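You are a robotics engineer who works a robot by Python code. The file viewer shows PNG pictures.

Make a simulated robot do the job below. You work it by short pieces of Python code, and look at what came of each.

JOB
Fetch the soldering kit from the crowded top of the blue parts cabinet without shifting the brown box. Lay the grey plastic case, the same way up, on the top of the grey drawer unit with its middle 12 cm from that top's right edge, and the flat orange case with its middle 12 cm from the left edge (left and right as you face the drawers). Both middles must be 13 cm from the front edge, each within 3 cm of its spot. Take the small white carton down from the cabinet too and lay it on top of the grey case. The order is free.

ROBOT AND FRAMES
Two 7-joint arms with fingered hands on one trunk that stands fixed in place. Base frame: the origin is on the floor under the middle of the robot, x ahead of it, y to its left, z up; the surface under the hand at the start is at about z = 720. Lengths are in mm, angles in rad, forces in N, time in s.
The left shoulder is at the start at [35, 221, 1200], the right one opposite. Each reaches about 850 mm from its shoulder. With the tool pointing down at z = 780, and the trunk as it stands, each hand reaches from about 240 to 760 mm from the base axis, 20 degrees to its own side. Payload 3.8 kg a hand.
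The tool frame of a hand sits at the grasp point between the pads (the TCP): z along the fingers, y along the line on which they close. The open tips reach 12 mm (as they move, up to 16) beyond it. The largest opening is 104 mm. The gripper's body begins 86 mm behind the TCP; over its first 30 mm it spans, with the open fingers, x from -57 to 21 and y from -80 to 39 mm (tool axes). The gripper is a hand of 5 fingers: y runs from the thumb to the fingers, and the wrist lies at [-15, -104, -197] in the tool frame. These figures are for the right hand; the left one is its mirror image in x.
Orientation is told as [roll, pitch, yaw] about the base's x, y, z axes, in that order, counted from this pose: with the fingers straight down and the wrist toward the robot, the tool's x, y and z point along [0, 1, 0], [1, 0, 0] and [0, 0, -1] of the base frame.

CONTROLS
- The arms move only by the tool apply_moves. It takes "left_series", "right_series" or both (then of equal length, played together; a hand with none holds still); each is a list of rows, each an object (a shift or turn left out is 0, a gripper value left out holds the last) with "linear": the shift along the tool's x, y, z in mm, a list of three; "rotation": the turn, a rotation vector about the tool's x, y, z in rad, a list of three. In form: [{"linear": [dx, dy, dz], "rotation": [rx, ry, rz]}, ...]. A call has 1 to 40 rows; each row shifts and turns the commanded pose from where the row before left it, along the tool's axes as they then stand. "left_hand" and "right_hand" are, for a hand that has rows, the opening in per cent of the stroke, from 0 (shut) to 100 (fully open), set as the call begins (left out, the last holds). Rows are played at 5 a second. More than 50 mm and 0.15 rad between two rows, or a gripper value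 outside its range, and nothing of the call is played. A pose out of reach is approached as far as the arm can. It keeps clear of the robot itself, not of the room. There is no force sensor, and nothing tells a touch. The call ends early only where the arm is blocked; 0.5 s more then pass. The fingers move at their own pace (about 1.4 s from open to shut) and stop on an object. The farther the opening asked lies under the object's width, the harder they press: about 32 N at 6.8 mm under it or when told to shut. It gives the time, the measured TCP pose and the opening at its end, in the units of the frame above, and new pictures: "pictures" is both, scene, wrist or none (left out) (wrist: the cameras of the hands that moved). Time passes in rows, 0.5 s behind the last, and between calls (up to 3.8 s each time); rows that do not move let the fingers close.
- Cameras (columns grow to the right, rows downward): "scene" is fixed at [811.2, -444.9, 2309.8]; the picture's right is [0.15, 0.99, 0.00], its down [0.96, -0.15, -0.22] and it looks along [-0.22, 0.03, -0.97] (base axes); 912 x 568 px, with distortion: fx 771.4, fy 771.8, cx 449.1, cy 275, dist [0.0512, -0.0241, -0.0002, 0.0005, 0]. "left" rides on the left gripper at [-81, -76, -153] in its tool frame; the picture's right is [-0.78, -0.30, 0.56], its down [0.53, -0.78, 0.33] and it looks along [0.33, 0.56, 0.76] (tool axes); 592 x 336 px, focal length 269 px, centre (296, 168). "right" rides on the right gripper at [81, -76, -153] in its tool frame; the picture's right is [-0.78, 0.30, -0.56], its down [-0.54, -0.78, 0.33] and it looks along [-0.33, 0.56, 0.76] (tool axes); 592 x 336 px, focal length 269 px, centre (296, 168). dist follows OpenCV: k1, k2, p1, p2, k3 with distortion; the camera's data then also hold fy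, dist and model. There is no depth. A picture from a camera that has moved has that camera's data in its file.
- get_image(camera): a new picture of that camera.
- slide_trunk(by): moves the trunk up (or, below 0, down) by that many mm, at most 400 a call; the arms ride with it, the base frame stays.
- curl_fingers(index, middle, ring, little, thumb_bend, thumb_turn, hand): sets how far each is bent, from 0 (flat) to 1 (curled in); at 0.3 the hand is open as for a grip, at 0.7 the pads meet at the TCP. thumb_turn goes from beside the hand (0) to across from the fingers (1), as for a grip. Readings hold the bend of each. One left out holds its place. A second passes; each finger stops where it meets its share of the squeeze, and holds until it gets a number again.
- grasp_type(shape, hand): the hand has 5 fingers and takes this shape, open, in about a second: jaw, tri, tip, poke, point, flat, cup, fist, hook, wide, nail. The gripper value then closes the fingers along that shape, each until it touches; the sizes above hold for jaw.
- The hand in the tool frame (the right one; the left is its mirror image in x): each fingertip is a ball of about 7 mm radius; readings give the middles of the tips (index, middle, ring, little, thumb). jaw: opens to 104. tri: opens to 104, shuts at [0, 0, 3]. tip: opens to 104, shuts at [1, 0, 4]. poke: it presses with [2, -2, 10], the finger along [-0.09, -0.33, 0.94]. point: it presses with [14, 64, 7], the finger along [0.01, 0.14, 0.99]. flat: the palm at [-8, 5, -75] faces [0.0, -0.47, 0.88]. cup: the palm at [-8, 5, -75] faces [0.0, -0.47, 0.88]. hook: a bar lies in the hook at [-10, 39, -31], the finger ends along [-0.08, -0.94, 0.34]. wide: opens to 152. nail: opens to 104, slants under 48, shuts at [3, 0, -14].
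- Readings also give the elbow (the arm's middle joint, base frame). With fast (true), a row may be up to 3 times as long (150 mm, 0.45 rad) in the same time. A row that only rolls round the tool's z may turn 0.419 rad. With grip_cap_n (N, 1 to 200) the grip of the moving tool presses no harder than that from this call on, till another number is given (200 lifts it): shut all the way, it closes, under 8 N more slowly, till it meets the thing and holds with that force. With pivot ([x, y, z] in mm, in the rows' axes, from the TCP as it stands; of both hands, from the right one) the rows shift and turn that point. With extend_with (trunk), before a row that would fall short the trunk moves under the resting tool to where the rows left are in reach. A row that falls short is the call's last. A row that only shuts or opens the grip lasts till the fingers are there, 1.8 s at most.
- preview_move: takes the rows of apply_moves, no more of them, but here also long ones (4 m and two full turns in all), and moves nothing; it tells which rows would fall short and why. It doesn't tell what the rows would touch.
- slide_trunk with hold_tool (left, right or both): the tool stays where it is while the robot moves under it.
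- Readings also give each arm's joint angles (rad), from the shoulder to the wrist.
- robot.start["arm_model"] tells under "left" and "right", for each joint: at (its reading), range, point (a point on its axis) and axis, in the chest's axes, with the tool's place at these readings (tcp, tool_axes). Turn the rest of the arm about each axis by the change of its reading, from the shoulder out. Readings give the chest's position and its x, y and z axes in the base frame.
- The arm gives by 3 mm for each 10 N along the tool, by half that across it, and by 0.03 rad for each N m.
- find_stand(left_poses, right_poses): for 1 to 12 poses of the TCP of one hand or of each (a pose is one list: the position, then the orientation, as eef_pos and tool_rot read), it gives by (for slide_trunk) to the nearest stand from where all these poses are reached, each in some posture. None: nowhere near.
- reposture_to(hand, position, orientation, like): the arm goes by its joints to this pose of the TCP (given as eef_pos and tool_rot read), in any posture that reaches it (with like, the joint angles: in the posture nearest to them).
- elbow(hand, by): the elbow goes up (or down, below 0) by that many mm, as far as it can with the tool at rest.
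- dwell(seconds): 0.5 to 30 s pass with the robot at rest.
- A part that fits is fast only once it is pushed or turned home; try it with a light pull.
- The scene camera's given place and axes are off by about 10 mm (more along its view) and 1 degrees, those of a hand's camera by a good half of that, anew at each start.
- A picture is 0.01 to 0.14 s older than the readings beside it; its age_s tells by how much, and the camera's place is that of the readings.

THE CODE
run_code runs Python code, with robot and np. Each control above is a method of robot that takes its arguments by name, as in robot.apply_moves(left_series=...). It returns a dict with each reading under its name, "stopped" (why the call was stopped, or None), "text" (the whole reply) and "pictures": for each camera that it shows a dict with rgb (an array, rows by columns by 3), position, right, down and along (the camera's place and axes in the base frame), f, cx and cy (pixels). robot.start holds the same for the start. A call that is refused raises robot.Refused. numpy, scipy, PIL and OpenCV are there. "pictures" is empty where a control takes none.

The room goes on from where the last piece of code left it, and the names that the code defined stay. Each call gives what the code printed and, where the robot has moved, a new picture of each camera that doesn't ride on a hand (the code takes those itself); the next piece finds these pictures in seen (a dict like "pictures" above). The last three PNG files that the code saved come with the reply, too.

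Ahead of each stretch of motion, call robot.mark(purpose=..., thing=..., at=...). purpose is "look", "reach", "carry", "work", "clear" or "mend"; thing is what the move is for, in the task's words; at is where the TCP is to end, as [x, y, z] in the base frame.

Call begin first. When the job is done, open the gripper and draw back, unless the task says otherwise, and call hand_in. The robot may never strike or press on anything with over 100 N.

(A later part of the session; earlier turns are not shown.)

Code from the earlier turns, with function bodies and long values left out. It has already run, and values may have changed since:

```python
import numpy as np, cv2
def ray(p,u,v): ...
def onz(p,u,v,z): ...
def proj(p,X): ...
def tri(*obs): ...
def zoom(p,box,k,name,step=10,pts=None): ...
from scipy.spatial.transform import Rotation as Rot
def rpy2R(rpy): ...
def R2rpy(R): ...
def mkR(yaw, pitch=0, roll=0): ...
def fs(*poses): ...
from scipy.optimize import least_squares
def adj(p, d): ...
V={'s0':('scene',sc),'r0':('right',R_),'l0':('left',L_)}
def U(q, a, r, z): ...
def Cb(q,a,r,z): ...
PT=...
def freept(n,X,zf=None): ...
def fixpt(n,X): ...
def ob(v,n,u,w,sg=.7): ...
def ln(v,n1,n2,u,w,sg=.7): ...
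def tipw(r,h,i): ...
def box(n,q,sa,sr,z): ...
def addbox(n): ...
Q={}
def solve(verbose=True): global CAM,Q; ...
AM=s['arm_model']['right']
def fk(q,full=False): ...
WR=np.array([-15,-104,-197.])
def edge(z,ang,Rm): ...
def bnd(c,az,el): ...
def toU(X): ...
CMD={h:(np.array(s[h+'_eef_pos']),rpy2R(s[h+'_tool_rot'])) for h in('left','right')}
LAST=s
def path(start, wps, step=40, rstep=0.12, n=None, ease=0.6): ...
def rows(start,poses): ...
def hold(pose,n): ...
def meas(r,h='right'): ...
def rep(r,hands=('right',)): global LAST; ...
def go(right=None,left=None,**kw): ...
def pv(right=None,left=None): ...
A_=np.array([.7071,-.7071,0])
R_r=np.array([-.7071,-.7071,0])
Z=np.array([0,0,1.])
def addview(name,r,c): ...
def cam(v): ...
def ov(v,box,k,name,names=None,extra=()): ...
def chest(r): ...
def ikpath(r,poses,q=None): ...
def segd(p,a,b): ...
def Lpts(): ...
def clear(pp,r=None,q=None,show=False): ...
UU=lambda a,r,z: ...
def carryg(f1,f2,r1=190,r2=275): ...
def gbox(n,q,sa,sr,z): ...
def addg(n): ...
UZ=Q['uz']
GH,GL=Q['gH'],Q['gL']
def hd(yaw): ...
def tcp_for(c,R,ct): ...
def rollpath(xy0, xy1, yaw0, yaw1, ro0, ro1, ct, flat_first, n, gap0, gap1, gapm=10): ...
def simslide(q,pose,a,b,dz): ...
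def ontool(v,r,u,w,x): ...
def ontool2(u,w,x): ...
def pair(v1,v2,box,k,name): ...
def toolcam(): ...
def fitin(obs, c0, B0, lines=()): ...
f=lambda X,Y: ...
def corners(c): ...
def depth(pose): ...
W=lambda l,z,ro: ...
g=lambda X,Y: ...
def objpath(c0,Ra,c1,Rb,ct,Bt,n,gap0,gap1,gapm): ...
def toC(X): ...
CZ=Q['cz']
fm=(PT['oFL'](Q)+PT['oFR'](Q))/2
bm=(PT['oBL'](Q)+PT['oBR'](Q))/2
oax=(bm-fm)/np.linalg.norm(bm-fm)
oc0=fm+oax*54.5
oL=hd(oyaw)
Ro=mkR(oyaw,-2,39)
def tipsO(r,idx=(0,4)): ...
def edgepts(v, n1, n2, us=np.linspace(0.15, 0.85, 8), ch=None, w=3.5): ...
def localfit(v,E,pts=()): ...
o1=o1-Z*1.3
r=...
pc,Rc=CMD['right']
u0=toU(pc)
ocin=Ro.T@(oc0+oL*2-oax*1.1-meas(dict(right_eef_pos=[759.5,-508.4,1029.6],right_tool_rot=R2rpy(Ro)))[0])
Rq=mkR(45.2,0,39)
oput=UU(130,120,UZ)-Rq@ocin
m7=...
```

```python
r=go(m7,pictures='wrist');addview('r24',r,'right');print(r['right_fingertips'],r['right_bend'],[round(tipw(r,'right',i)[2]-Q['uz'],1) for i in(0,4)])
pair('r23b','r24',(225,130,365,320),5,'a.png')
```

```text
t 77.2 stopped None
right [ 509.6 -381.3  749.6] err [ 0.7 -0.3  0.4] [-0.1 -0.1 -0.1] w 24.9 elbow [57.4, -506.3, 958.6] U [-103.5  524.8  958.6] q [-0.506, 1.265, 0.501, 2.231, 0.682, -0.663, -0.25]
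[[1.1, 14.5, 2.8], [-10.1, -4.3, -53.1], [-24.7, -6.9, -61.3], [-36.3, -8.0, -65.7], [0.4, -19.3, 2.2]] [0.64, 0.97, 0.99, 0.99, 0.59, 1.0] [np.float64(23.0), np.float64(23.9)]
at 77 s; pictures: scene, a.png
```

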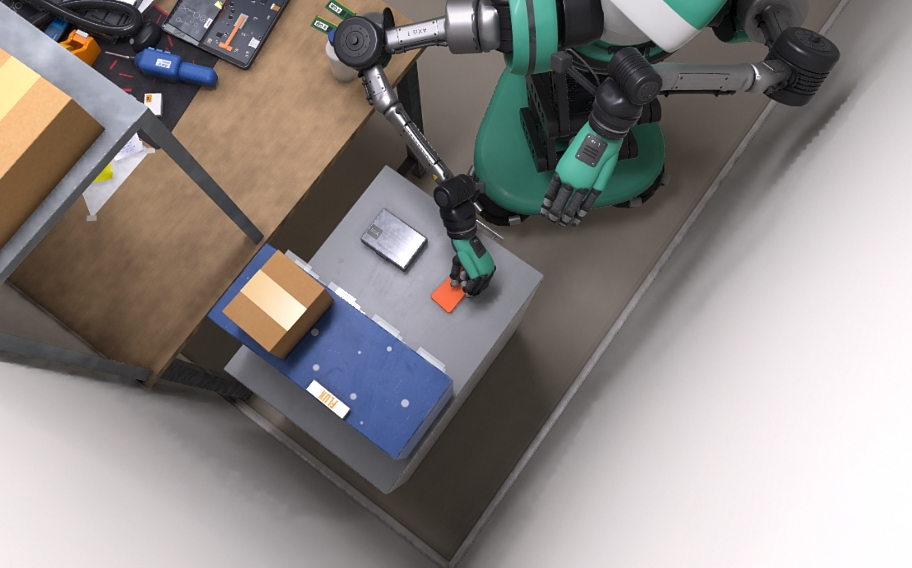

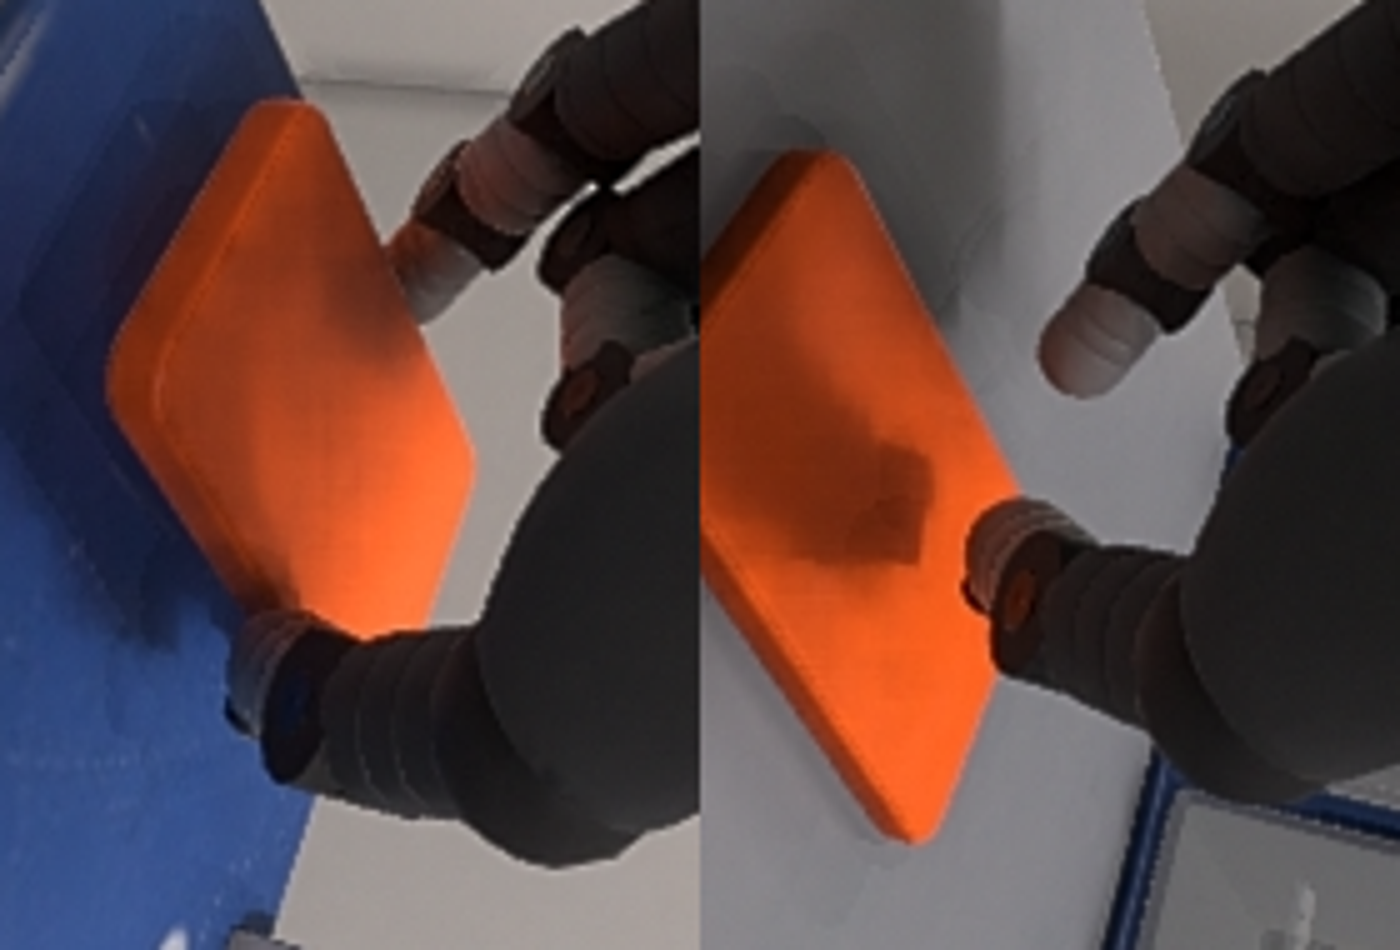

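```python
addview('r24b',robot.get_image(camera='right'),'right');V['s24']=('scene',robot.get_image(camera='scene')['pictures']['scene'])
UZ=Q['uz']
OS=[np.array([(PT[n](Q)-(fm+bm)/2)@oax,(PT[n](Q)-(fm+bm)/2)@oL]) for n in('oFL','oFR','oBR','oBL')];print(OS)
def ocorn(a,r_,yaw=-44.8): return [UU(a,r_,UZ+5.9)+hd(yaw)*x+hd(yaw+90)*y for x,y in OS]
ov('r24b',(170,130,350,320),6,'a.png',['uFL'],ocorn(130,120))
ov('s24',(415,240,515,330),10,'b.png',['uFL'],ocorn(130,120))
```

```text
[array([-51.8,  22.7]), array([-55.1, -22.7]), array([ 52.6, -28.1]), array([54.2, 28.1])]
at 78 s; pictures: a.png, b.png
```

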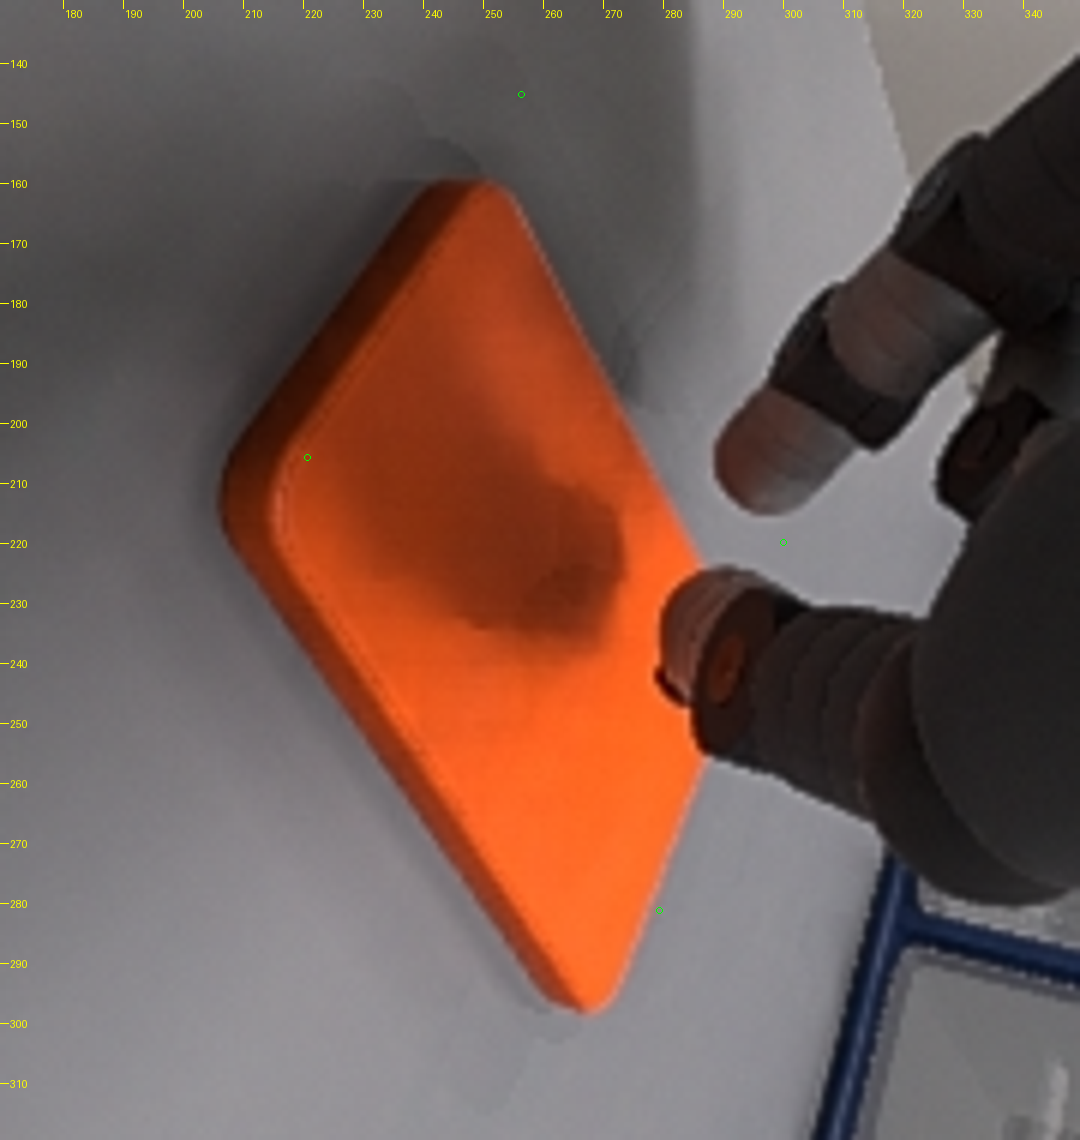

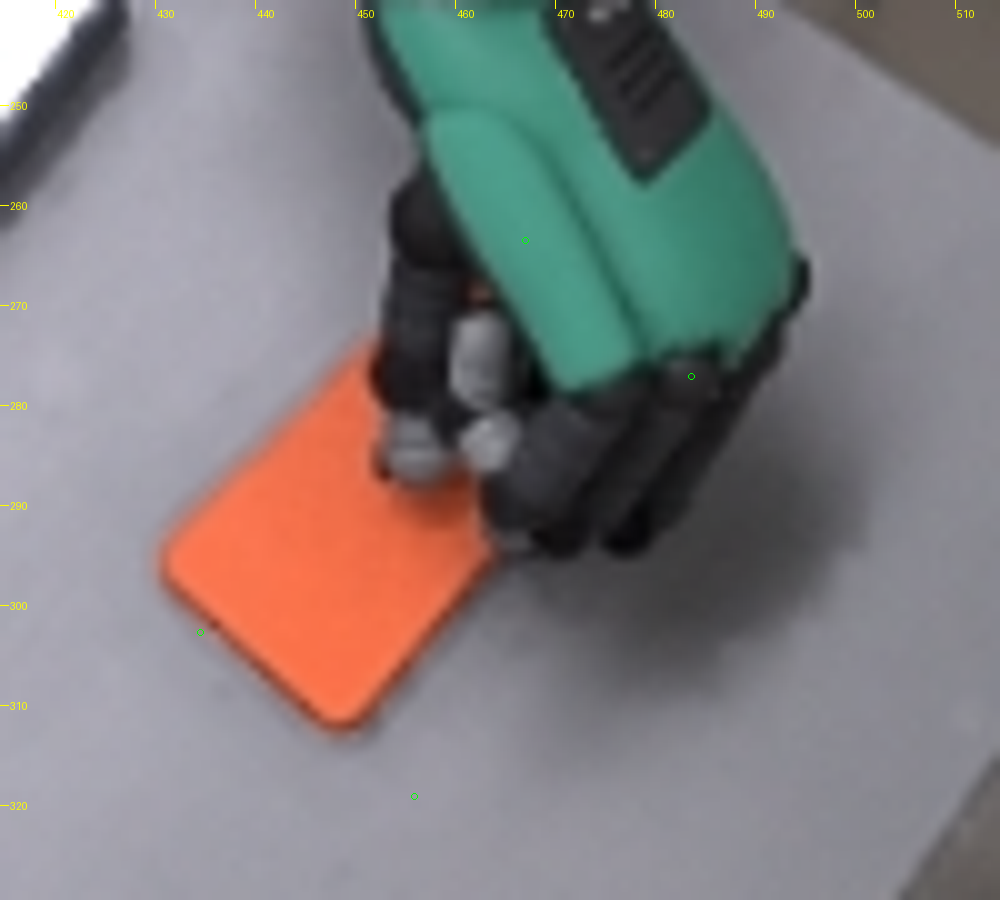

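```python
obsO=[('r24b',0,251,156),('r24b',1,211,213.5),('r24b',2,269,303),('s24',2,429,296),('s24',3,448.5,314.3)]
def resO(x): 
    c=ocorn(*x);return np.concatenate([proj(cam(v),c[i])-(u,w) for v,i,u,w in obsO])
o=least_squares(resO,[130,130,-45]);print(o.x,o.fun,np.hypot(o.x[0]-130,o.x[1]-120))
oU=o.x
```

```text
[128.1 132.7 -50.6] [ 1.  -0.8 -0.5  0.5  0.5  0.4  0.1 -0.1  0.2 -0.1] 12.8513741680015
at 78 s; pictures: none, as the robot has not moved
```

```python
wc=np.array([Q['wx'],Q['wy'],CZ]);wyaw=Q['wth'];wA=hd(wyaw);wL_=hd(wyaw+90);print(toC(wc))
TH=np.array([0,-21,2.5]);IX=np.array([9.5,21,3.5]);MD=np.array([-9.5,21,3.5])
def wpose(pitch,roll,thumb_xyz,yaw=None):
    R=mkR(wyaw if yaw is None else yaw,pitch,roll);return (np.array(thumb_xyz)-R@TH,R)
def sdist(pose):
    c,Rc_=chest(LAST);return np.linalg.norm(pose[0]+pose[1]@WR-(c+Rc_@np.array(AM['point'][1])))
for pitch,roll in((17,0),(16,-10),(15,-10),(14,-15),(13,-20)):
    ps=wpose(pitch,roll,wc-wA*(10+7.6+2)+wL_*3+Z*8)
    print(pitch,roll,round(sdist(ps),1),'fingers up',[round((ps[0]+ps[1]@t)[2]-CZ,1) for t in(IX,MD)],'wrist',toC(ps[0]+ps[1]@WR))
w0=wpose(15,-12,wc-wA*19.6+wL_*3+Z*8);prew=(w0[0]-wA*35+Z*55,w0[1])
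pc,Rc=CMD['right']
cand={'a':[(pc+Z*50,Rc),(UU(165,175,940),mkR(5,5,18)),(UU(260,175,1090),mkR(-35,13,-5)),prew],
      'b':[(pc+Z*50,Rc),(UU(170,190,900),mkR(-10,5,12)),(UU(235,185,1075),mkR(-42,13,-8)),prew],
      'c':[(pc+Z*50,Rc),(UU(170,160,980),mkR(25,3,25)),(UU(270,160,1095),mkR(-20,10,3)),prew]}
gtop=UU(129,294,UZ+GH);Rw=mkR(-44.8,2,0)
for k,w in cand.items():
    m=path(CMD['right'],w,step=46,rstep=.135);print(k,end=' ');q=clear(m)
    w1=(wc-wA*60+Z*11.5,mkR(wyaw,3,0))
    q=clear(path(prew,[w0],step=8)+path(w0,[w1],step=8),q=q)
    q=clear(path(w1,[(w1[0]+Z*25-A_*15,w1[1]),(UU(290,185,1070),Rw),(UU(205,230,1010),Rw),(gtop+Z*110+A_*8,Rw),(gtop+Z*11,Rw)],step=40),q=q)
```

```text
[146.1 144.2   0. ]
17 0 617.4 fingers up [np.float64(19.3), np.float64(19.3)] wrist [-11.6 150.8 174.5]
16 -10 612.7 fingers up [np.float64(20.1), np.float64(16.8)] wrist [ -9.6 180.  171.7]
15 -10 616.0 fingers up [np.float64(19.4), np.float64(16.1)] wrist [ -6.7 180.5 174. ]
14 -15 615.4 fingers up [np.float64(19.3), np.float64(14.4)] wrist [ -4.2 195.5 171.7]
13 -20 614.8 fingers up [np.float64(19.2), np.float64(12.7)] wrist [ -1.6 210.4 168. ]
a {'bottle': 52, 'bowl': 131, 'desk': 160, 'left': 71, 'lim': 12, 'err': 0} end elbow [ 257.  -435.5 1141.7] [-35. 128.  61.  43.  81. -60.  42.] 18
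{'bottle': 332, 'bowl': 401, 'desk': 370, 'left': 230, 'lim': 13, 'err': 0} end elbow [ 286.3 -413.2 1134.6] [-41. 134.  60.  35.  86. -70.  33.] 19
{'bottle': 13, 'bowl': 22, 'desk': 70, 'left': 102, 'lim': 11, 'err': 0} end elbow [ -21.9 -439.1  869.5] [-25.  44.  47. 132.  33. -81.  47.] 15
b {'bottle': 52, 'bowl': 131, 'desk': 158, 'left': 72, 'lim': 12, 'err': 0} end elbow [ 256.2 -434.5 1144.5] [-34. 128.  58.  43.  83. -59.  42.] 20
{'bottle': 333, 'bowl': 402, 'desk': 372, 'left': 230, 'lim': 13, 'err': 0} end elbow [ 286.  -412.4 1136.8] [-40. 134.  57.  35.  88. -70.  33.] 19
{'bottle': 16, 'bowl': 16, 'desk': 59, 'left': 102, 'lim': 11, 'err': 0} end elbow [ -18.9 -433.   859.5] [-22.  42.  46. 132.  32. -83.  45.] 15
c {'bottle': 52, 'bowl': 131, 'desk': 160, 'left': 83, 'lim': 13, 'err': 0} end elbow [ 257.2 -435.7 1140.9] [-35. 128.  62.  43.  81. -60.  42.] 17
{'bottle': 331, 'bowl': 400, 'desk': 369, 'left': 230, 'lim': 13, 'err': 0} end elbow [ 286.5 -413.5 1133.9] [-42. 134.  61.  35.  86. -70.  33.] 19
{'bottle': 13, 'bowl': 24, 'desk': 73, 'left': 102, 'lim': 11, 'err': 0} end elbow [ -22.7 -440.9  872.5] [-25.  45.  47. 132.  33. -81.  48.] 15
at 78 s; pictures: none, as the robot has not moved
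```

```python
w0=wpose(14.5,-15,wc-wA*19.6+wL_*3+Z*8);prew=(w0[0]-wA*30+Z*52,w0[1])
m8=path(CMD['right'],cand['c'][:-1]+[prew],step=46,rstep=.135);clear(m8);rr=pv(m8+path(prew,[w0],n=3))
if 'every row is in reach' in rr:
    robot.mark(purpose='reach',thing='small white carton',at=[float(x) for x in w0[0]])
    r=go(m8)
    r=robot.grasp_type(shape='tri',hand='right');rep(r);print(r['right_fingertips'])
    addview('r25',robot.get_image(camera='right'),'right')
    ov('r25',(150,110,400,336),5,'a.png',[n for n in PT if n[0] in 'cwd'])
```

```text
{'bottle': 52, 'bowl': 131, 'desk': 160, 'left': 83, 'lim': 13, 'err': 0} end elbow [ 258.2 -436.6 1137.5] [-37. 127.  62.  41.  83. -58.  42.] 18
every row is in reach
right fingertips at the last pose, as now bent (base frame): [[724.0, -641.0, 1035.0], [691.0, -639.0, 1078.0], [674.0, -647.0, 1082.0], [664.0, -653.0, 1084.0], [709.0, -626.0, 1032.0]]
t 82.0 stopped None
right [ 696.2 -614.5 1089.6] err [ 0.6 -0.3  0.5] [ 0.1 -0.1  0. ] w 0.0 elbow [258.3, -435.5, 1141.6] U [ -10.8  333.  1141.6] q [-0.642, 2.229, 1.07, 0.712, 1.473, -1.004, 0.723]
t 82.9 stopped None
right [ 696.2 -614.7 1089.4] err [ 0.6 -0.5  0.3] [-0.  -0.2  0.2] w 97.3 elbow [253.4, -435.0, 1140.8] U [ -14.7  336.1 1140.8] q [-0.641, 2.227, 1.07, 0.716, 1.471, -1.002, 0.724]
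[[7.7, 55.9, 4.3], [-8.7, 55.6, 4.1], [-24.5, -7.1, -56.8], [-36.4, -7.7, -64.4], [-0.5, -56.7, 2.6]]
at 83 s; pictures: scene, a.png
```

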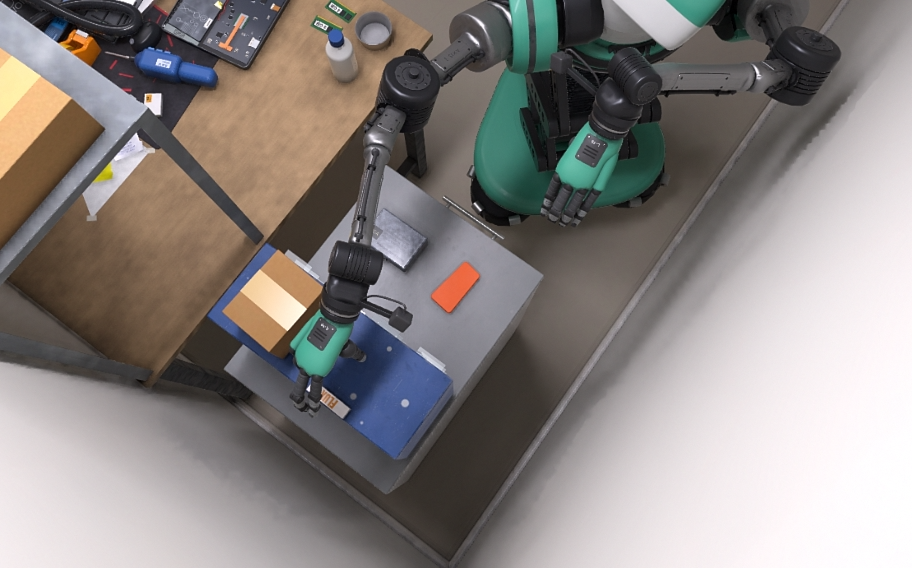

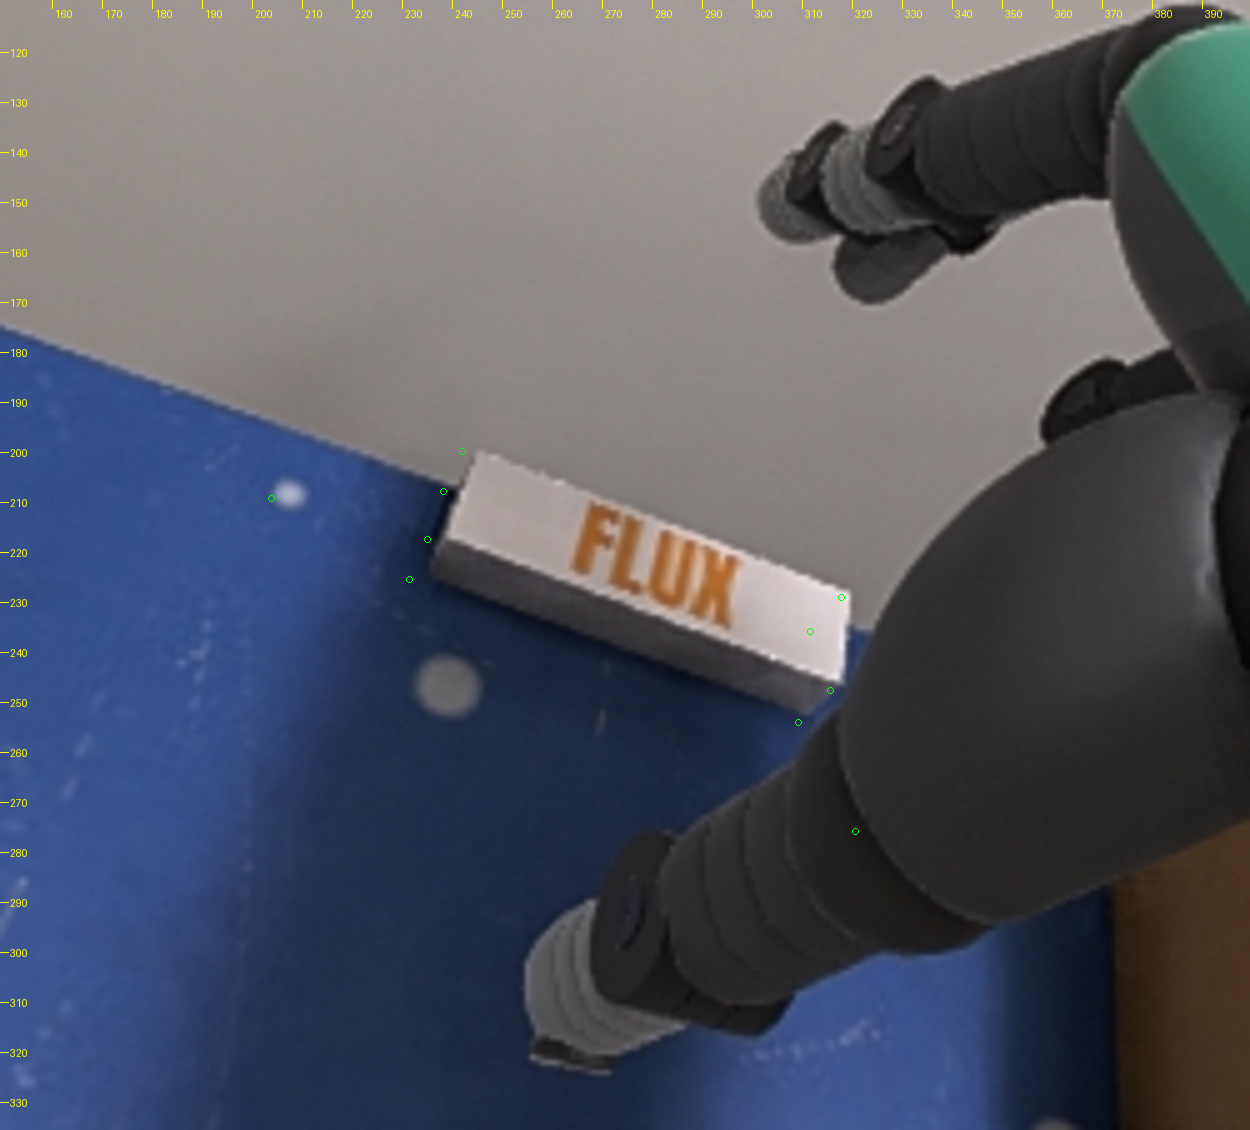

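```python
for a in[('wBL',244.7,199.3,.4),('wFL',238.3,216.3,.4),('wFLb',235.5,224.3,.5),('wBR',319.8,227.7,.4),('wFR',318.3,246.3,.4),('wFRb',311.5,252.3,.5),('d2',207.3,208.3,.3)]:ob('r25',*a)
ln('r25','cBL','cBR',150,174.7,.4);ln('r25','cBL','cBR',222,200.5,.4);ln('r25','cBL','cBR',322,235.3,.5)
solve()
CZ=Q['cz'];wc=np.array([Q['wx'],Q['wy'],CZ]);wyaw=Q['wth'];wA=hd(wyaw);wL_=hd(wyaw+90);print(wc,toC(wc))
ov('r25',(180,170,350,280),7,'a.png',[n for n in PT if n[0] in 'cwd'])
```

```text
scene0 2.0±3.1; scene1 20.0±3.4; scene2 -0.4±2.2; scene3 0.1±0.1; scene4 -0.5±0.1; scene5 -0.0±0.1; right0 -1.3±0.7; right1 1.1±0.4; right2 0.1±0.7; right3 -0.2±0.1; right4 0.0±0.1; right5 -0.1±0.1; left0 1.2±1.7; left1 -1.7±2.1; left2 -4.4±1.5; left3 0.0±0.2; left4 -0.1±0.2; left5 0.1±0.1; ux 499.8±0.9; uy -207.6±0.8; uz 723.1±1.0; uth -44.9±0.1; uW 416.8±1.0; uD 545.6±1.4; ca 309.0±0.9; cl 9.6±0.8; cW 397.0±1.0; cD 157.2±0.6; cz 1021.6±0.8; cth 0.2±0.1; d1x 599.6±0.6; d1y -649.1±0.5; d2x 759.0±0.6; d2y -589.9±0.3; gx 654.4±0.6; gy -581.7±0.4; gth -44.6±0.3; gW 82.5±0.5; gL 113.7±0.6; gH 28.1±0.4; wx 714.2±0.6; wy -638.2±0.3; wth -46.5±0.2; wW 76.4±0.3; wL 19.8±0.3; wH 13.5±0.4; bx 556.2±0.9; by -691.8±0.8; bth -48.4±0.3; bW 98.6±1.3; bL 128.3±0.9; bH 98.9±3.8; oH 5.9±0.2; oFLx 736.1±0.7; oFLy -460.7±0.4; oFRx 701.2±0.6; oFRy -490.0±0.4; oBRx 772.8±0.9; oBRy -571.4±0.6; oBLx 814.3±0.9; oBLy -533.1±0.6; d3x 658.3±0.7; d3y -654.2±0.6; k0x 618.0±0.7; k0y -545.7±0.4; k1x 635.9±0.8; k1y -564.3±0.5; k2x 619.1±0.7; k2y -580.6±0.5; k3x 600.9±0.7; k3y -562.2±0.5; hx 563.4±0.8; hy -356.0±0.8; hth 93.8±0.4
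res ('s0', 'cFL', 452, 380, 0.7) [ 0.1 -1.6]
res ('s0', 'cBL', 395, 459, 0.7) [-0.1 -1.3]
res ('r0', 'gFLb', 294.5, 139, 1) [-0.4  1.9]
res ('r2', 'cFL', 268.5, 105.5, 0.7) [1.7 0.2]
res ('r0', 'cFL', 'cFR', 322, 229, 0.7) 1.5421427915068102
res ('r19', 'cBL', 'cBR', 263.3, 293, 0.5) 1.1639622065547321
res ('r3', 'oFRb', 'oBRb', 305.3, 110, 0.4) -0.7401221928244279
[ 714.2 -638.2 1021.6] [146.4 144.4   0. ]
at 83 s; pictures: a.png
```

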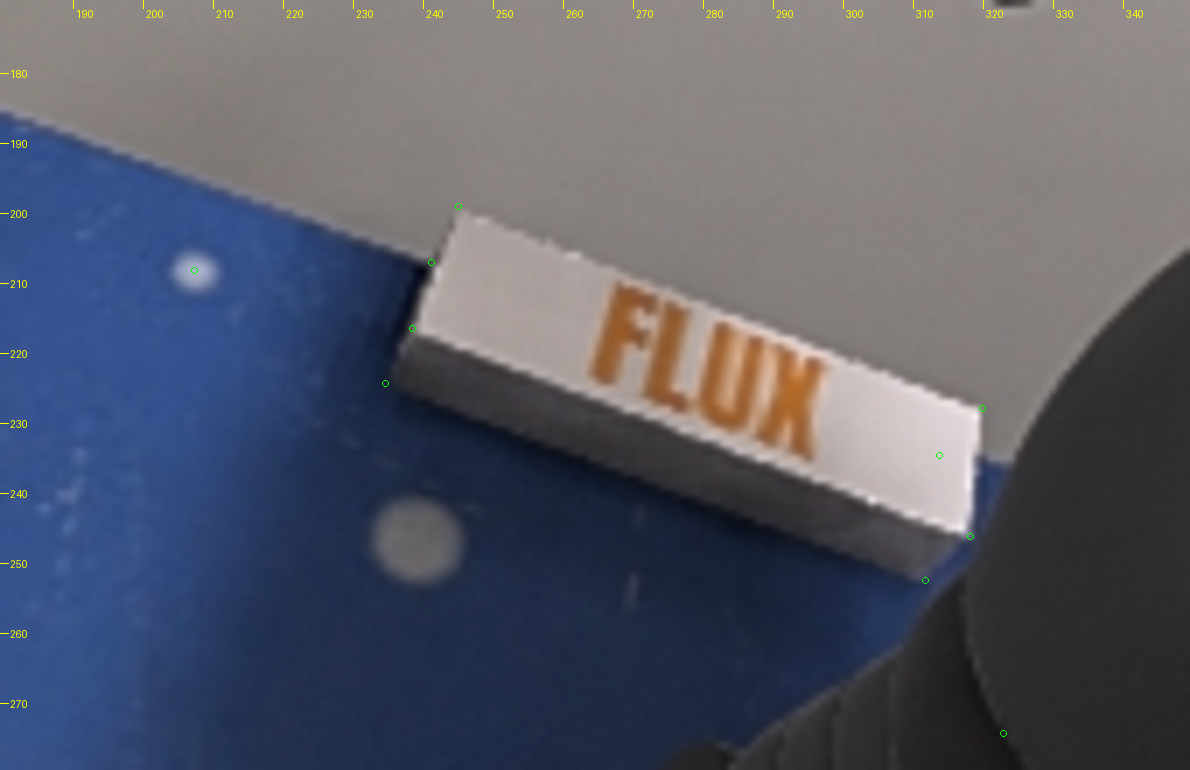

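```python
TH=np.array([0,-21.5,2.5]);IX=np.array([9.3,21,3.8]);MD=np.array([-9.3,21,3.8])
def wp(back,pitch,roll,up=8.7,lat=None):
    R=mkR(wyaw,pitch,roll);p=wc-wA*(9.9+7.6+4+back)+Z*up-R@TH
    # sideways: the pushing finger(s) at the carton's middle
    k=min(1,-roll/15);t=(IX+MD)/2*(1-k)+MD*k
    return (p-wL_*((p+R@t-wc)@wL_+(1.0*k)),R)
w0=wp(0,14.3,-15)
for ps in(wp(0,16.5,-15,24),w0,wp(12,11.5,-10),wp(26,8.5,-3),wp(42,4.5,0),wp(58,2,0)):
    print(round(sdist(ps),1),[np.array([(ps[0]+ps[1]@t-wc)@wA,(ps[0]+ps[1]@t-wc)@wL_,(ps[0]+ps[1]@t)[2]-CZ]) for t in(TH,IX,MD)],'wrist',toC(ps[0]+ps[1]@WR))
m9=path(CMD['right'],[wp(3,16.5,-15,28),w0],step=13);clear(m9);rr=pv(m9)
if 'every row is in reach' in rr:
    r=go(m9,right_hand=27.5,pictures='wrist');addview('r26',r,'right');print(r['right_fingertips'])
    def tipsW(r):
        for i in(4,0,1):
            d=tipw(r,'right',i)-wc;print('tip',i,'back %.1f left %.1f up %.1f'%(d@wA,d@wL_,d[2]))
    tipsW(r)
    ov('r26',(200,140,380,300),6,'a.png',[n for n in PT if n[0] in 'cwd'],[tipw(r,'right',i) for i in(0,1,4)])
```

```text
611.1 [array([-21.5,  10.8,  24. ]), array([19.6, 17. , 36.9]), array([19.6, -1. , 32. ])] wrist [-12.2 186.8 182.3]
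614.2 [array([-21.5,  10.4,   8.7]), array([20., 17., 20.]), array([20. , -1. , 15.2])] wrist [ -5.7 188.7 171.9]
615.7 [array([-33.5,   6.7,   8.7]), array([ 8.4, 14.6, 17.4]), array([ 8.4, -3.7, 14.2])] wrist [ -8.8 178.9 182.4]
618.1 [array([-47.5,   1.9,   8.7]), array([-5.3, 10.9, 14.2]), array([-5.3, -7.6, 13.2])] wrist [-12.8 162.4 192.8]
619.8 [array([-63.5,  -0. ,   8.7]), array([-21. ,   9.3,  10.7]), array([-21. ,  -9.3,  10.7])] wrist [-15.4 154.6 201.1]
614.2 [array([-79.5,  -0. ,   8.7]), array([-37. ,   9.3,   8.9]), array([-37. ,  -9.3,   8.9])] wrist [-22.9 154.3 205.2]
{'bottle': 331, 'bowl': 400, 'desk': 370, 'left': 249, 'lim': 16, 'err': 0} end elbow [ 285.8 -423.1 1117.9] [-47. 131.  63.  31.  89. -51.  37.] 6
every row is in reach
right fingertips at the last pose, as now bent (base frame): [[763.0, -669.0, 1052.0], [750.0, -680.0, 1046.0], [678.0, -643.0, 1083.0], [667.0, -649.0, 1086.0], [684.0, -588.0, 1023.0]]
t 85.1 stopped None
right [ 720.3 -632.  1037.6] err [ 1.  -0.5 -0.1] [-0. -0. -0.] w 29.2 elbow [286.5, -422.4, 1117.2] U [   0.6  302.7 1117.2] q [-0.817, 2.297, 1.105, 0.524, 1.567, -0.888, 0.634]
[[8.8, 20.5, 3.6], [-9.0, 21.2, 4.4], [-24.4, -7.1, -55.1], [-36.2, -7.9, -61.1], [0.0, -22.7, 3.1]]
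tip 4 back -21.5 left 11.0 up 7.7
tip 0 back 20.5 left 16.8 up 19.9
tip 1 back 21.3 left -0.2 up 14.7
at 85 s; pictures: scene, a.png
```

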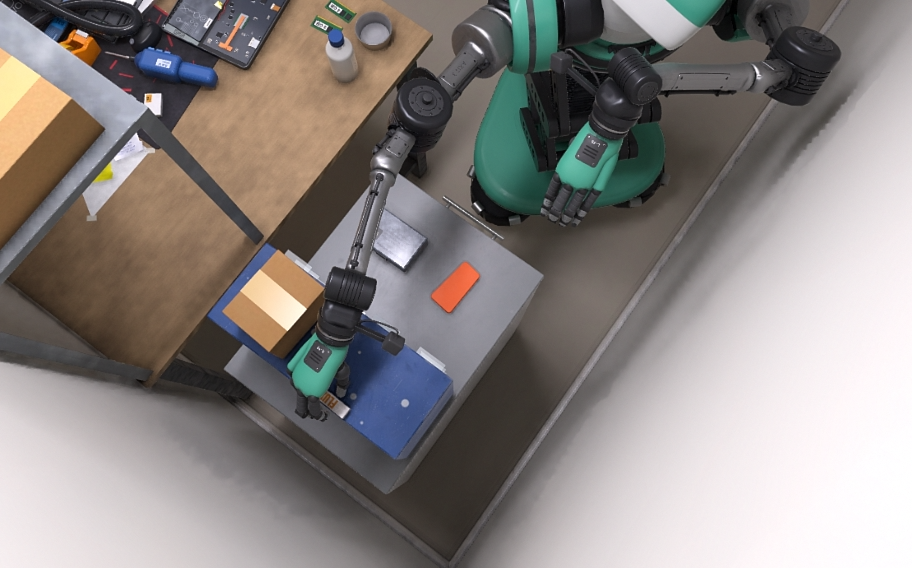

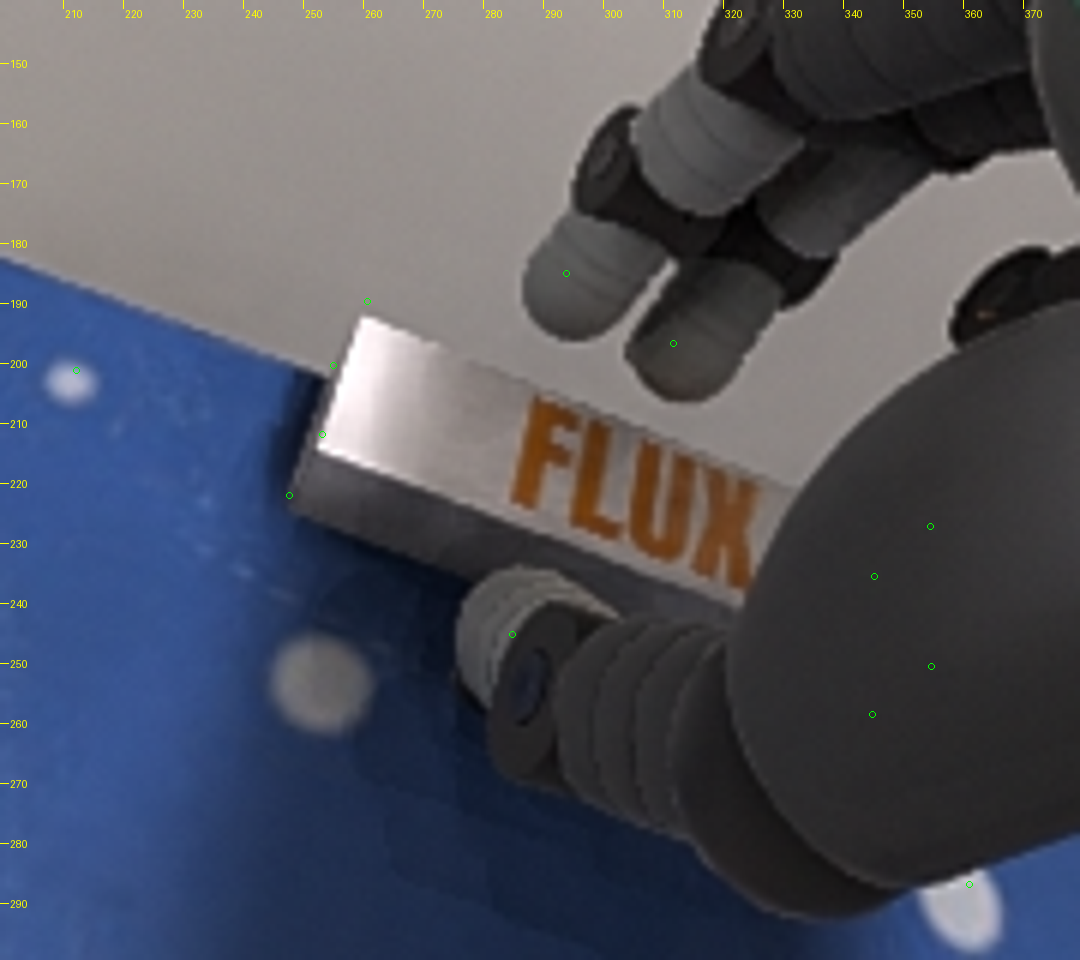

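```python
seq=[wp(5,13.2,-14),wp(14,11.5,-11),wp(26,9.2,-5.5),wp(39,6.5,-1.5),wp(51,4,0),wp(59,2.5,0),wp(62,2,0)]
print([round(sdist(x)) for x in seq]);rr=pv(seq)
if 'every row is in reach' in rr:
    robot.mark(purpose='work',thing='small white carton',at=[float(x) for x in seq[-1][0]])
    r=go(seq,pictures='wrist');addview('r27',r,'right');print(r['right_fingertips']);tipsW(r)
    sh=-wA*57
    ov('r27',(200,140,380,300),6,'a.png',['d2','d3'],[tipw(r,'right',i) for i in(0,1,4)]+[PT[n](Q)+sh for n in PT if n[0]=='w'])
```

```text
[614, 613, 614, 614, 613, 611, 611]
every row is in reach
right fingertips at the last pose, as now bent (base frame): [[692.0, -602.0, 1031.0], [680.0, -615.0, 1031.0], [647.0, -604.0, 1089.0], [638.0, -611.0, 1095.0], [656.0, -577.0, 1030.0]]
t 87.0 stopped None
right [ 671.9 -595.2 1034.6] err [ 0.5 -2.   1.1] [-0.3 -0.1 -0.3] w 29.7 elbow [288.7, -410.7, 1138.1] U [  -6.1  292.9 1138.1] q [-0.726, 2.347, 1.028, 0.592, 1.531, -1.23, 0.562]
[[8.8, 20.5, 3.6], [-9.0, 21.2, 4.4], [-24.4, -7.1, -55.1], [-36.2, -7.9, -61.1], [0.0, -22.7, 3.1]]
tip 4 back -82.9 left -0.9 up 9.0
tip 0 back -39.6 left 7.7 up 10.3
tip 1 back -39.0 left -10.1 up 9.5
at 87 s; pictures: scene, a.png
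```

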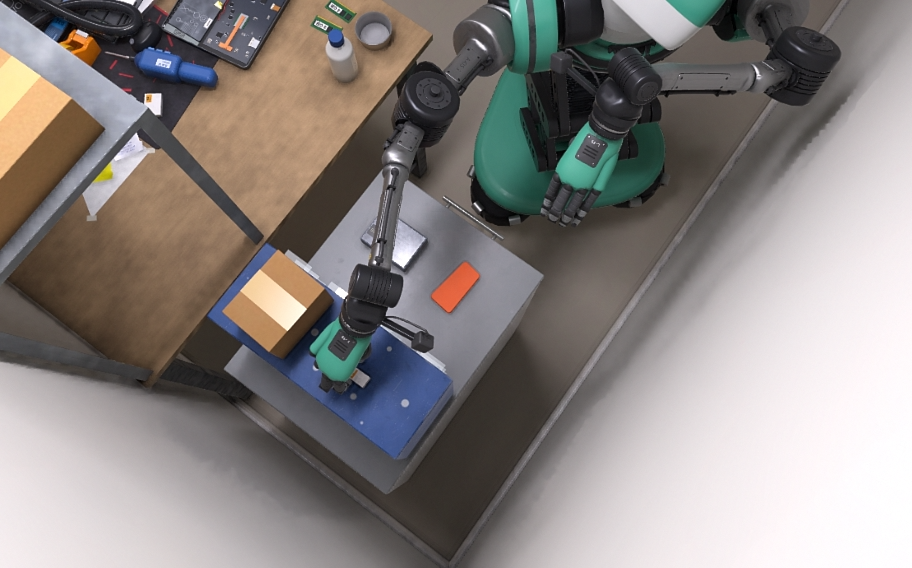

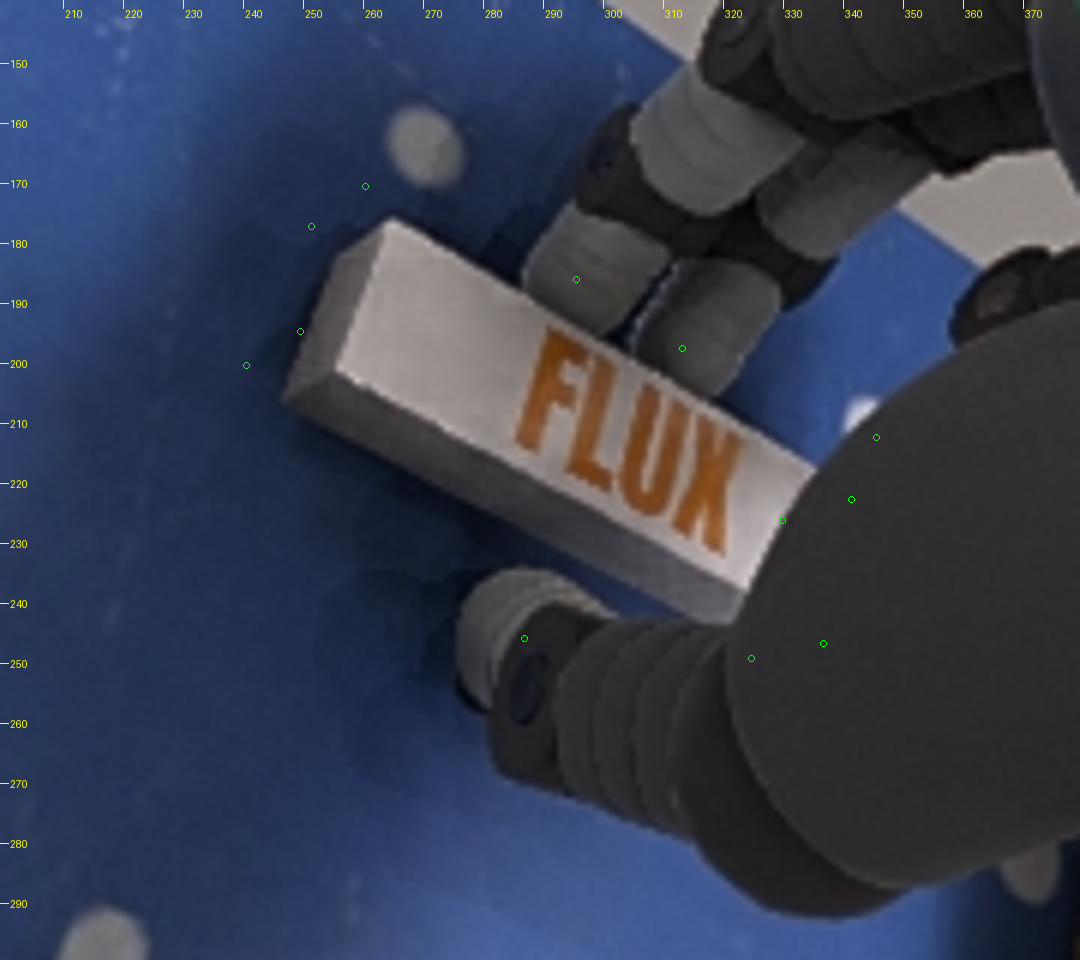

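```python
C=cam('r27');WH=Q['wH']
a_=onz(C,264.5,175.3,CZ+WH);b_=onz(C,255.3,201,CZ+WH);c_=onz(C,335.5,217,CZ+WH);d_=onz(C,323.5,237.5,CZ+WH)
ax=(c_-a_)/np.linalg.norm(c_-a_)+(d_-b_)/np.linalg.norm(d_-b_);ax/=np.linalg.norm(ax)
wc2=(a_+b_)/2+ax*Q['wW']/2;p,R=meas(LAST);print(np.linalg.norm(a_-b_),np.degrees(np.arctan2(ax[1],ax[0]))+90,wc2,R.T@(wc2-p))
lat=(wc2-p)@wL_
w1=(CMD['right'][0]+wL_*lat+wA*1.5-Z*1.5,CMD['right'][1])
robot.mark(purpose='reach',thing='small white carton',at=[float(x) for x in w1[0]])
r=go(path(CMD['right'],[w1],n=2));tipsW(r)
r=go(hold(CMD['right'],3),right_hand=0,grip_cap_n=12,pictures='wrist');addview('r28',r,'right');print(r['right_fingertips'],r['right_bend']);tipsW(r)
pair('r27','r28',(225,140,365,290),5,'a.png')
```

```text
20.14561842358706 -43.8980283886666 [ 671.7 -600.2 1035.1] [-3.6  3.5 -0.3]
t 87.8 stopped None
right [ 669.9 -596.7 1032.9] err [0.1 0.1 0.9] [-0.2 -0.2 -0.3] w 29.3 elbow [282.9, -412.4, 1137.0] U [  -9.   298.2 1137. ] q [-0.724, 2.335, 1.026, 0.602, 1.529, -1.227, 0.564]
tip 4 back -83.1 left -3.4 up 7.3
tip 0 back -39.9 left 5.2 up 8.6
tip 1 back -39.3 left -12.6 up 7.8
t 89.3 stopped None
right [ 669.8 -596.7 1032.6] err [-0.   0.1  0.6] [-0.2 -0.1 -0.1] w 16.9 elbow [282.9, -412.4, 1137.0] U [  -9.   298.2 1137. ] q [-0.724, 2.335, 1.026, 0.604, 1.529, -1.227, 0.564]
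[[9.1, 14.0, 3.4], [-8.6, 13.2, 3.8], [-24.7, -7.0, -59.9], [-35.2, -8.0, -66.9], [0.0, -17.2, 1.8]] [0.65, 0.65, 0.98, 0.99, 0.62, 1.0]
tip 4 back -77.8 left -3.5 up 8.6
tip 0 back -46.5 left 5.5 up 8.2
tip 1 back -47.3 left -12.2 up 7.8
at 89 s; pictures: scene, a.png
```

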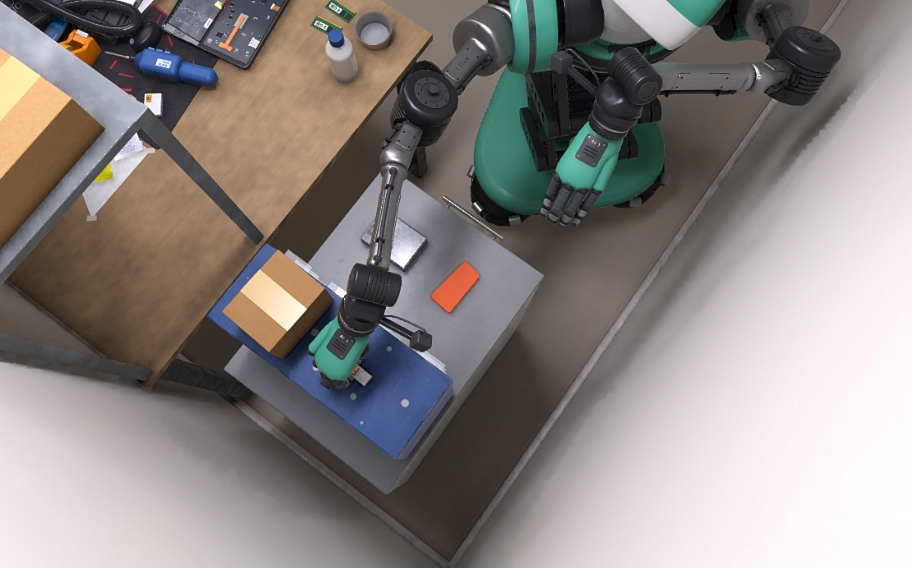

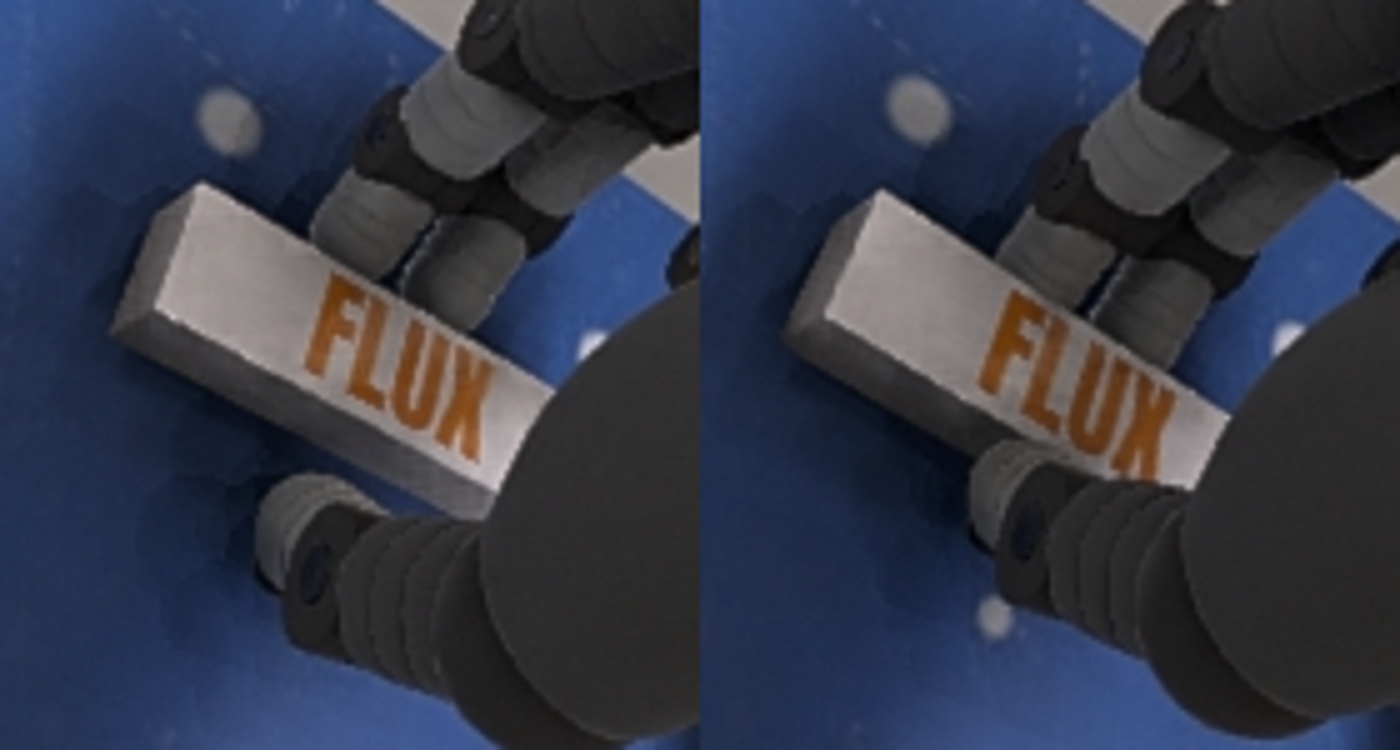

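```python
pc,Rc=CMD['right'];wgrip=meas(LAST)
gtop=UU(129,294,Q['uz']+Q['gH'])
robot.mark(purpose='carry',thing='small white carton',at=[float(x) for x in gtop+Z*11])
r=go([(pc+Z*4-wA*1,Rc),(pc+Z*11-wA*6,Rc),(pc+Z*18-wA*18,Rc),(pc+Z*22-wA*28,Rc)],pictures='wrist');addview('r29',r,'right');print(r['right_fingertips'])
pair('r28','r29',(225,140,365,290),5,'a.png')
Rw=mkR(-44.8,2,0)
def swivel(q,pose,dz):
    q=np.array(q,float);c,Rc_=chest(LAST);z0=(c+Rc_@fk(q,True)[2][3])[2]
    for it in range(200):
        p0,Rr=fk(q);J=np.zeros((6,7))
        for i in range(7):
            dq=q.copy();dq[i]+=1e-4;p1_,R1_=fk(dq);J[:,i]=np.r_[(p1_-p0)/300,Rot.from_matrix(R1_@Rr.T).as_rotvec()]/1e-4
        n=np.linalg.svd(J)[2][-1];ez=lambda q:(c+Rc_@fk(q,True)[2][3])[2]
        if (ez(q+n*.01)-ez(q))*dz<0:n=-n
        q=ikpath(LAST,[pose],q+n*.03)[0][0]
        if abs(ez(q)-z0)>=abs(dz):break
    return q
fin=[(gtop+Z*100+A_*8,Rw),(gtop+Z*26,Rw)]
opts={'direct':[(UU(290,180,1062),Rw),(UU(215,225,1010),Rw)]+fin,
'close':[(UU(290,180,1062),Rw),(UU(225,200,1020),Rw),(UU(205,250,850),Rw),(gtop+Z*50+A_*15,Rw),(gtop+Z*26,Rw)],
'left':[(UU(290,150,1062),Rw),(UU(215,150,1010),Rw),(UU(170,180,830),Rw),(gtop+Z*55-R_r*30,Rw),(gtop+Z*26,Rw)],
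'right':[(UU(270,180,1062),Rw),(UU(190,290,1030),Rw)]+fin}
for k,w in opts.items():
    m=path(CMD['right'],w,step=40);print(k,end=' ');clear(m+[(gtop+Z*11,Rw)])
m=path(CMD['right'],opts['direct'],step=40)
for i0 in(0,4):
  for dz in(-30,15,40):
    q=ikpath(LAST,m[:i0+1])[-1][0];q=swivel(q,m[i0],dz);print(i0,dz,end=' ');clear(m[i0:]+[(gtop+Z*11,Rw)],q=q)
```

```text
t 90.7 stopped None
right [ 649.3 -575.8 1056.8] err [-1.2  0.7  2.8] [-0.2  0.  -0.2] w 17.0 elbow [256.6, -432.6, 1151.0] U [ -13.3  331.1 1151. ] q [-0.592, 2.253, 0.993, 0.826, 1.464, -1.3, 0.67]
[[8.7, 13.1, 4.4], [-8.6, 13.2, 3.8], [-24.4, -4.7, -64.6], [-36.6, -6.7, -70.3], [0.0, -17.2, 1.8]]
direct {'bottle': 14, 'bowl': 23, 'desk': 71, 'left': 107, 'lim': 11, 'err': 0} end elbow [ -24.4 -438.1  871.5] [-25.  44.  46. 132.  32. -81.  47.] 14
close {'bottle': 13, 'bowl': 41, 'desk': 95, 'left': 98, 'lim': 11, 'err': 0} end elbow [ -29.4 -451.   894.6] [-31.  47.  48. 132.  34. -78.  51.] 14
left {'bottle': 16, 'bowl': 56, 'desk': 111, 'left': 57, 'lim': 11, 'err': 0} end elbow [ -31.7 -459.2  911.4] [-35.  50.  50. 132.  36. -76.  54.] 15
right {'bottle': 17, 'bowl': 15, 'desk': 58, 'left': 125, 'lim': 8, 'err': 0} end elbow [ -20.3 -429.6  858. ] [-22.  41.  45. 132.  31. -82.  44.] 15
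0 -30 {'bottle': 37, 'bowl': 104, 'desk': 160, 'left': 107, 'lim': 11, 'err': 0} end elbow [ -33.  -477.6  959.8] [-49.  56.  58. 132.  39. -70.  62.] 14
0 15 {'bottle': 30, 'bowl': 10, 'desk': 32, 'left': 107, 'lim': 9, 'err': 0} end elbow [  -9.8 -410.5  831.9] [-16.  36.  43. 132.  28. -85.  39.] 14
0 40 {'bottle': 186, 'bowl': 272, 'desk': 313, 'left': 107, 'lim': 11, 'err': 0} end elbow [  14.8 -490.6 1122.7] [ 61. 119. -72. 132.  43. -49.  90.] 14
4 -30 {'bottle': 153, 'bowl': 242, 'desk': 237, 'left': 107, 'lim': -45, 'err': 0} end elbow [   6.  -493.  1106.1] [-111.   62.  103.  132.   43.  -51.   87.] 10
4 15 {'bottle': 50, 'bowl': 21, 'desk': 16, 'left': 107, 'lim': 6, 'err': 0} end elbow [   2.3 -391.6  810.6] [-10.  32.  42. 132.  25. -88.  34.] 10
4 40 {'bottle': 62, 'bowl': 31, 'desk': 12, 'left': 107, 'lim': 4, 'err': 0} end elbow [   9.7 -380.9  800.2] [ -8.  29.  42. 132.  23. -89.  31.] 10
at 91 s; pictures: scene, a.png
```

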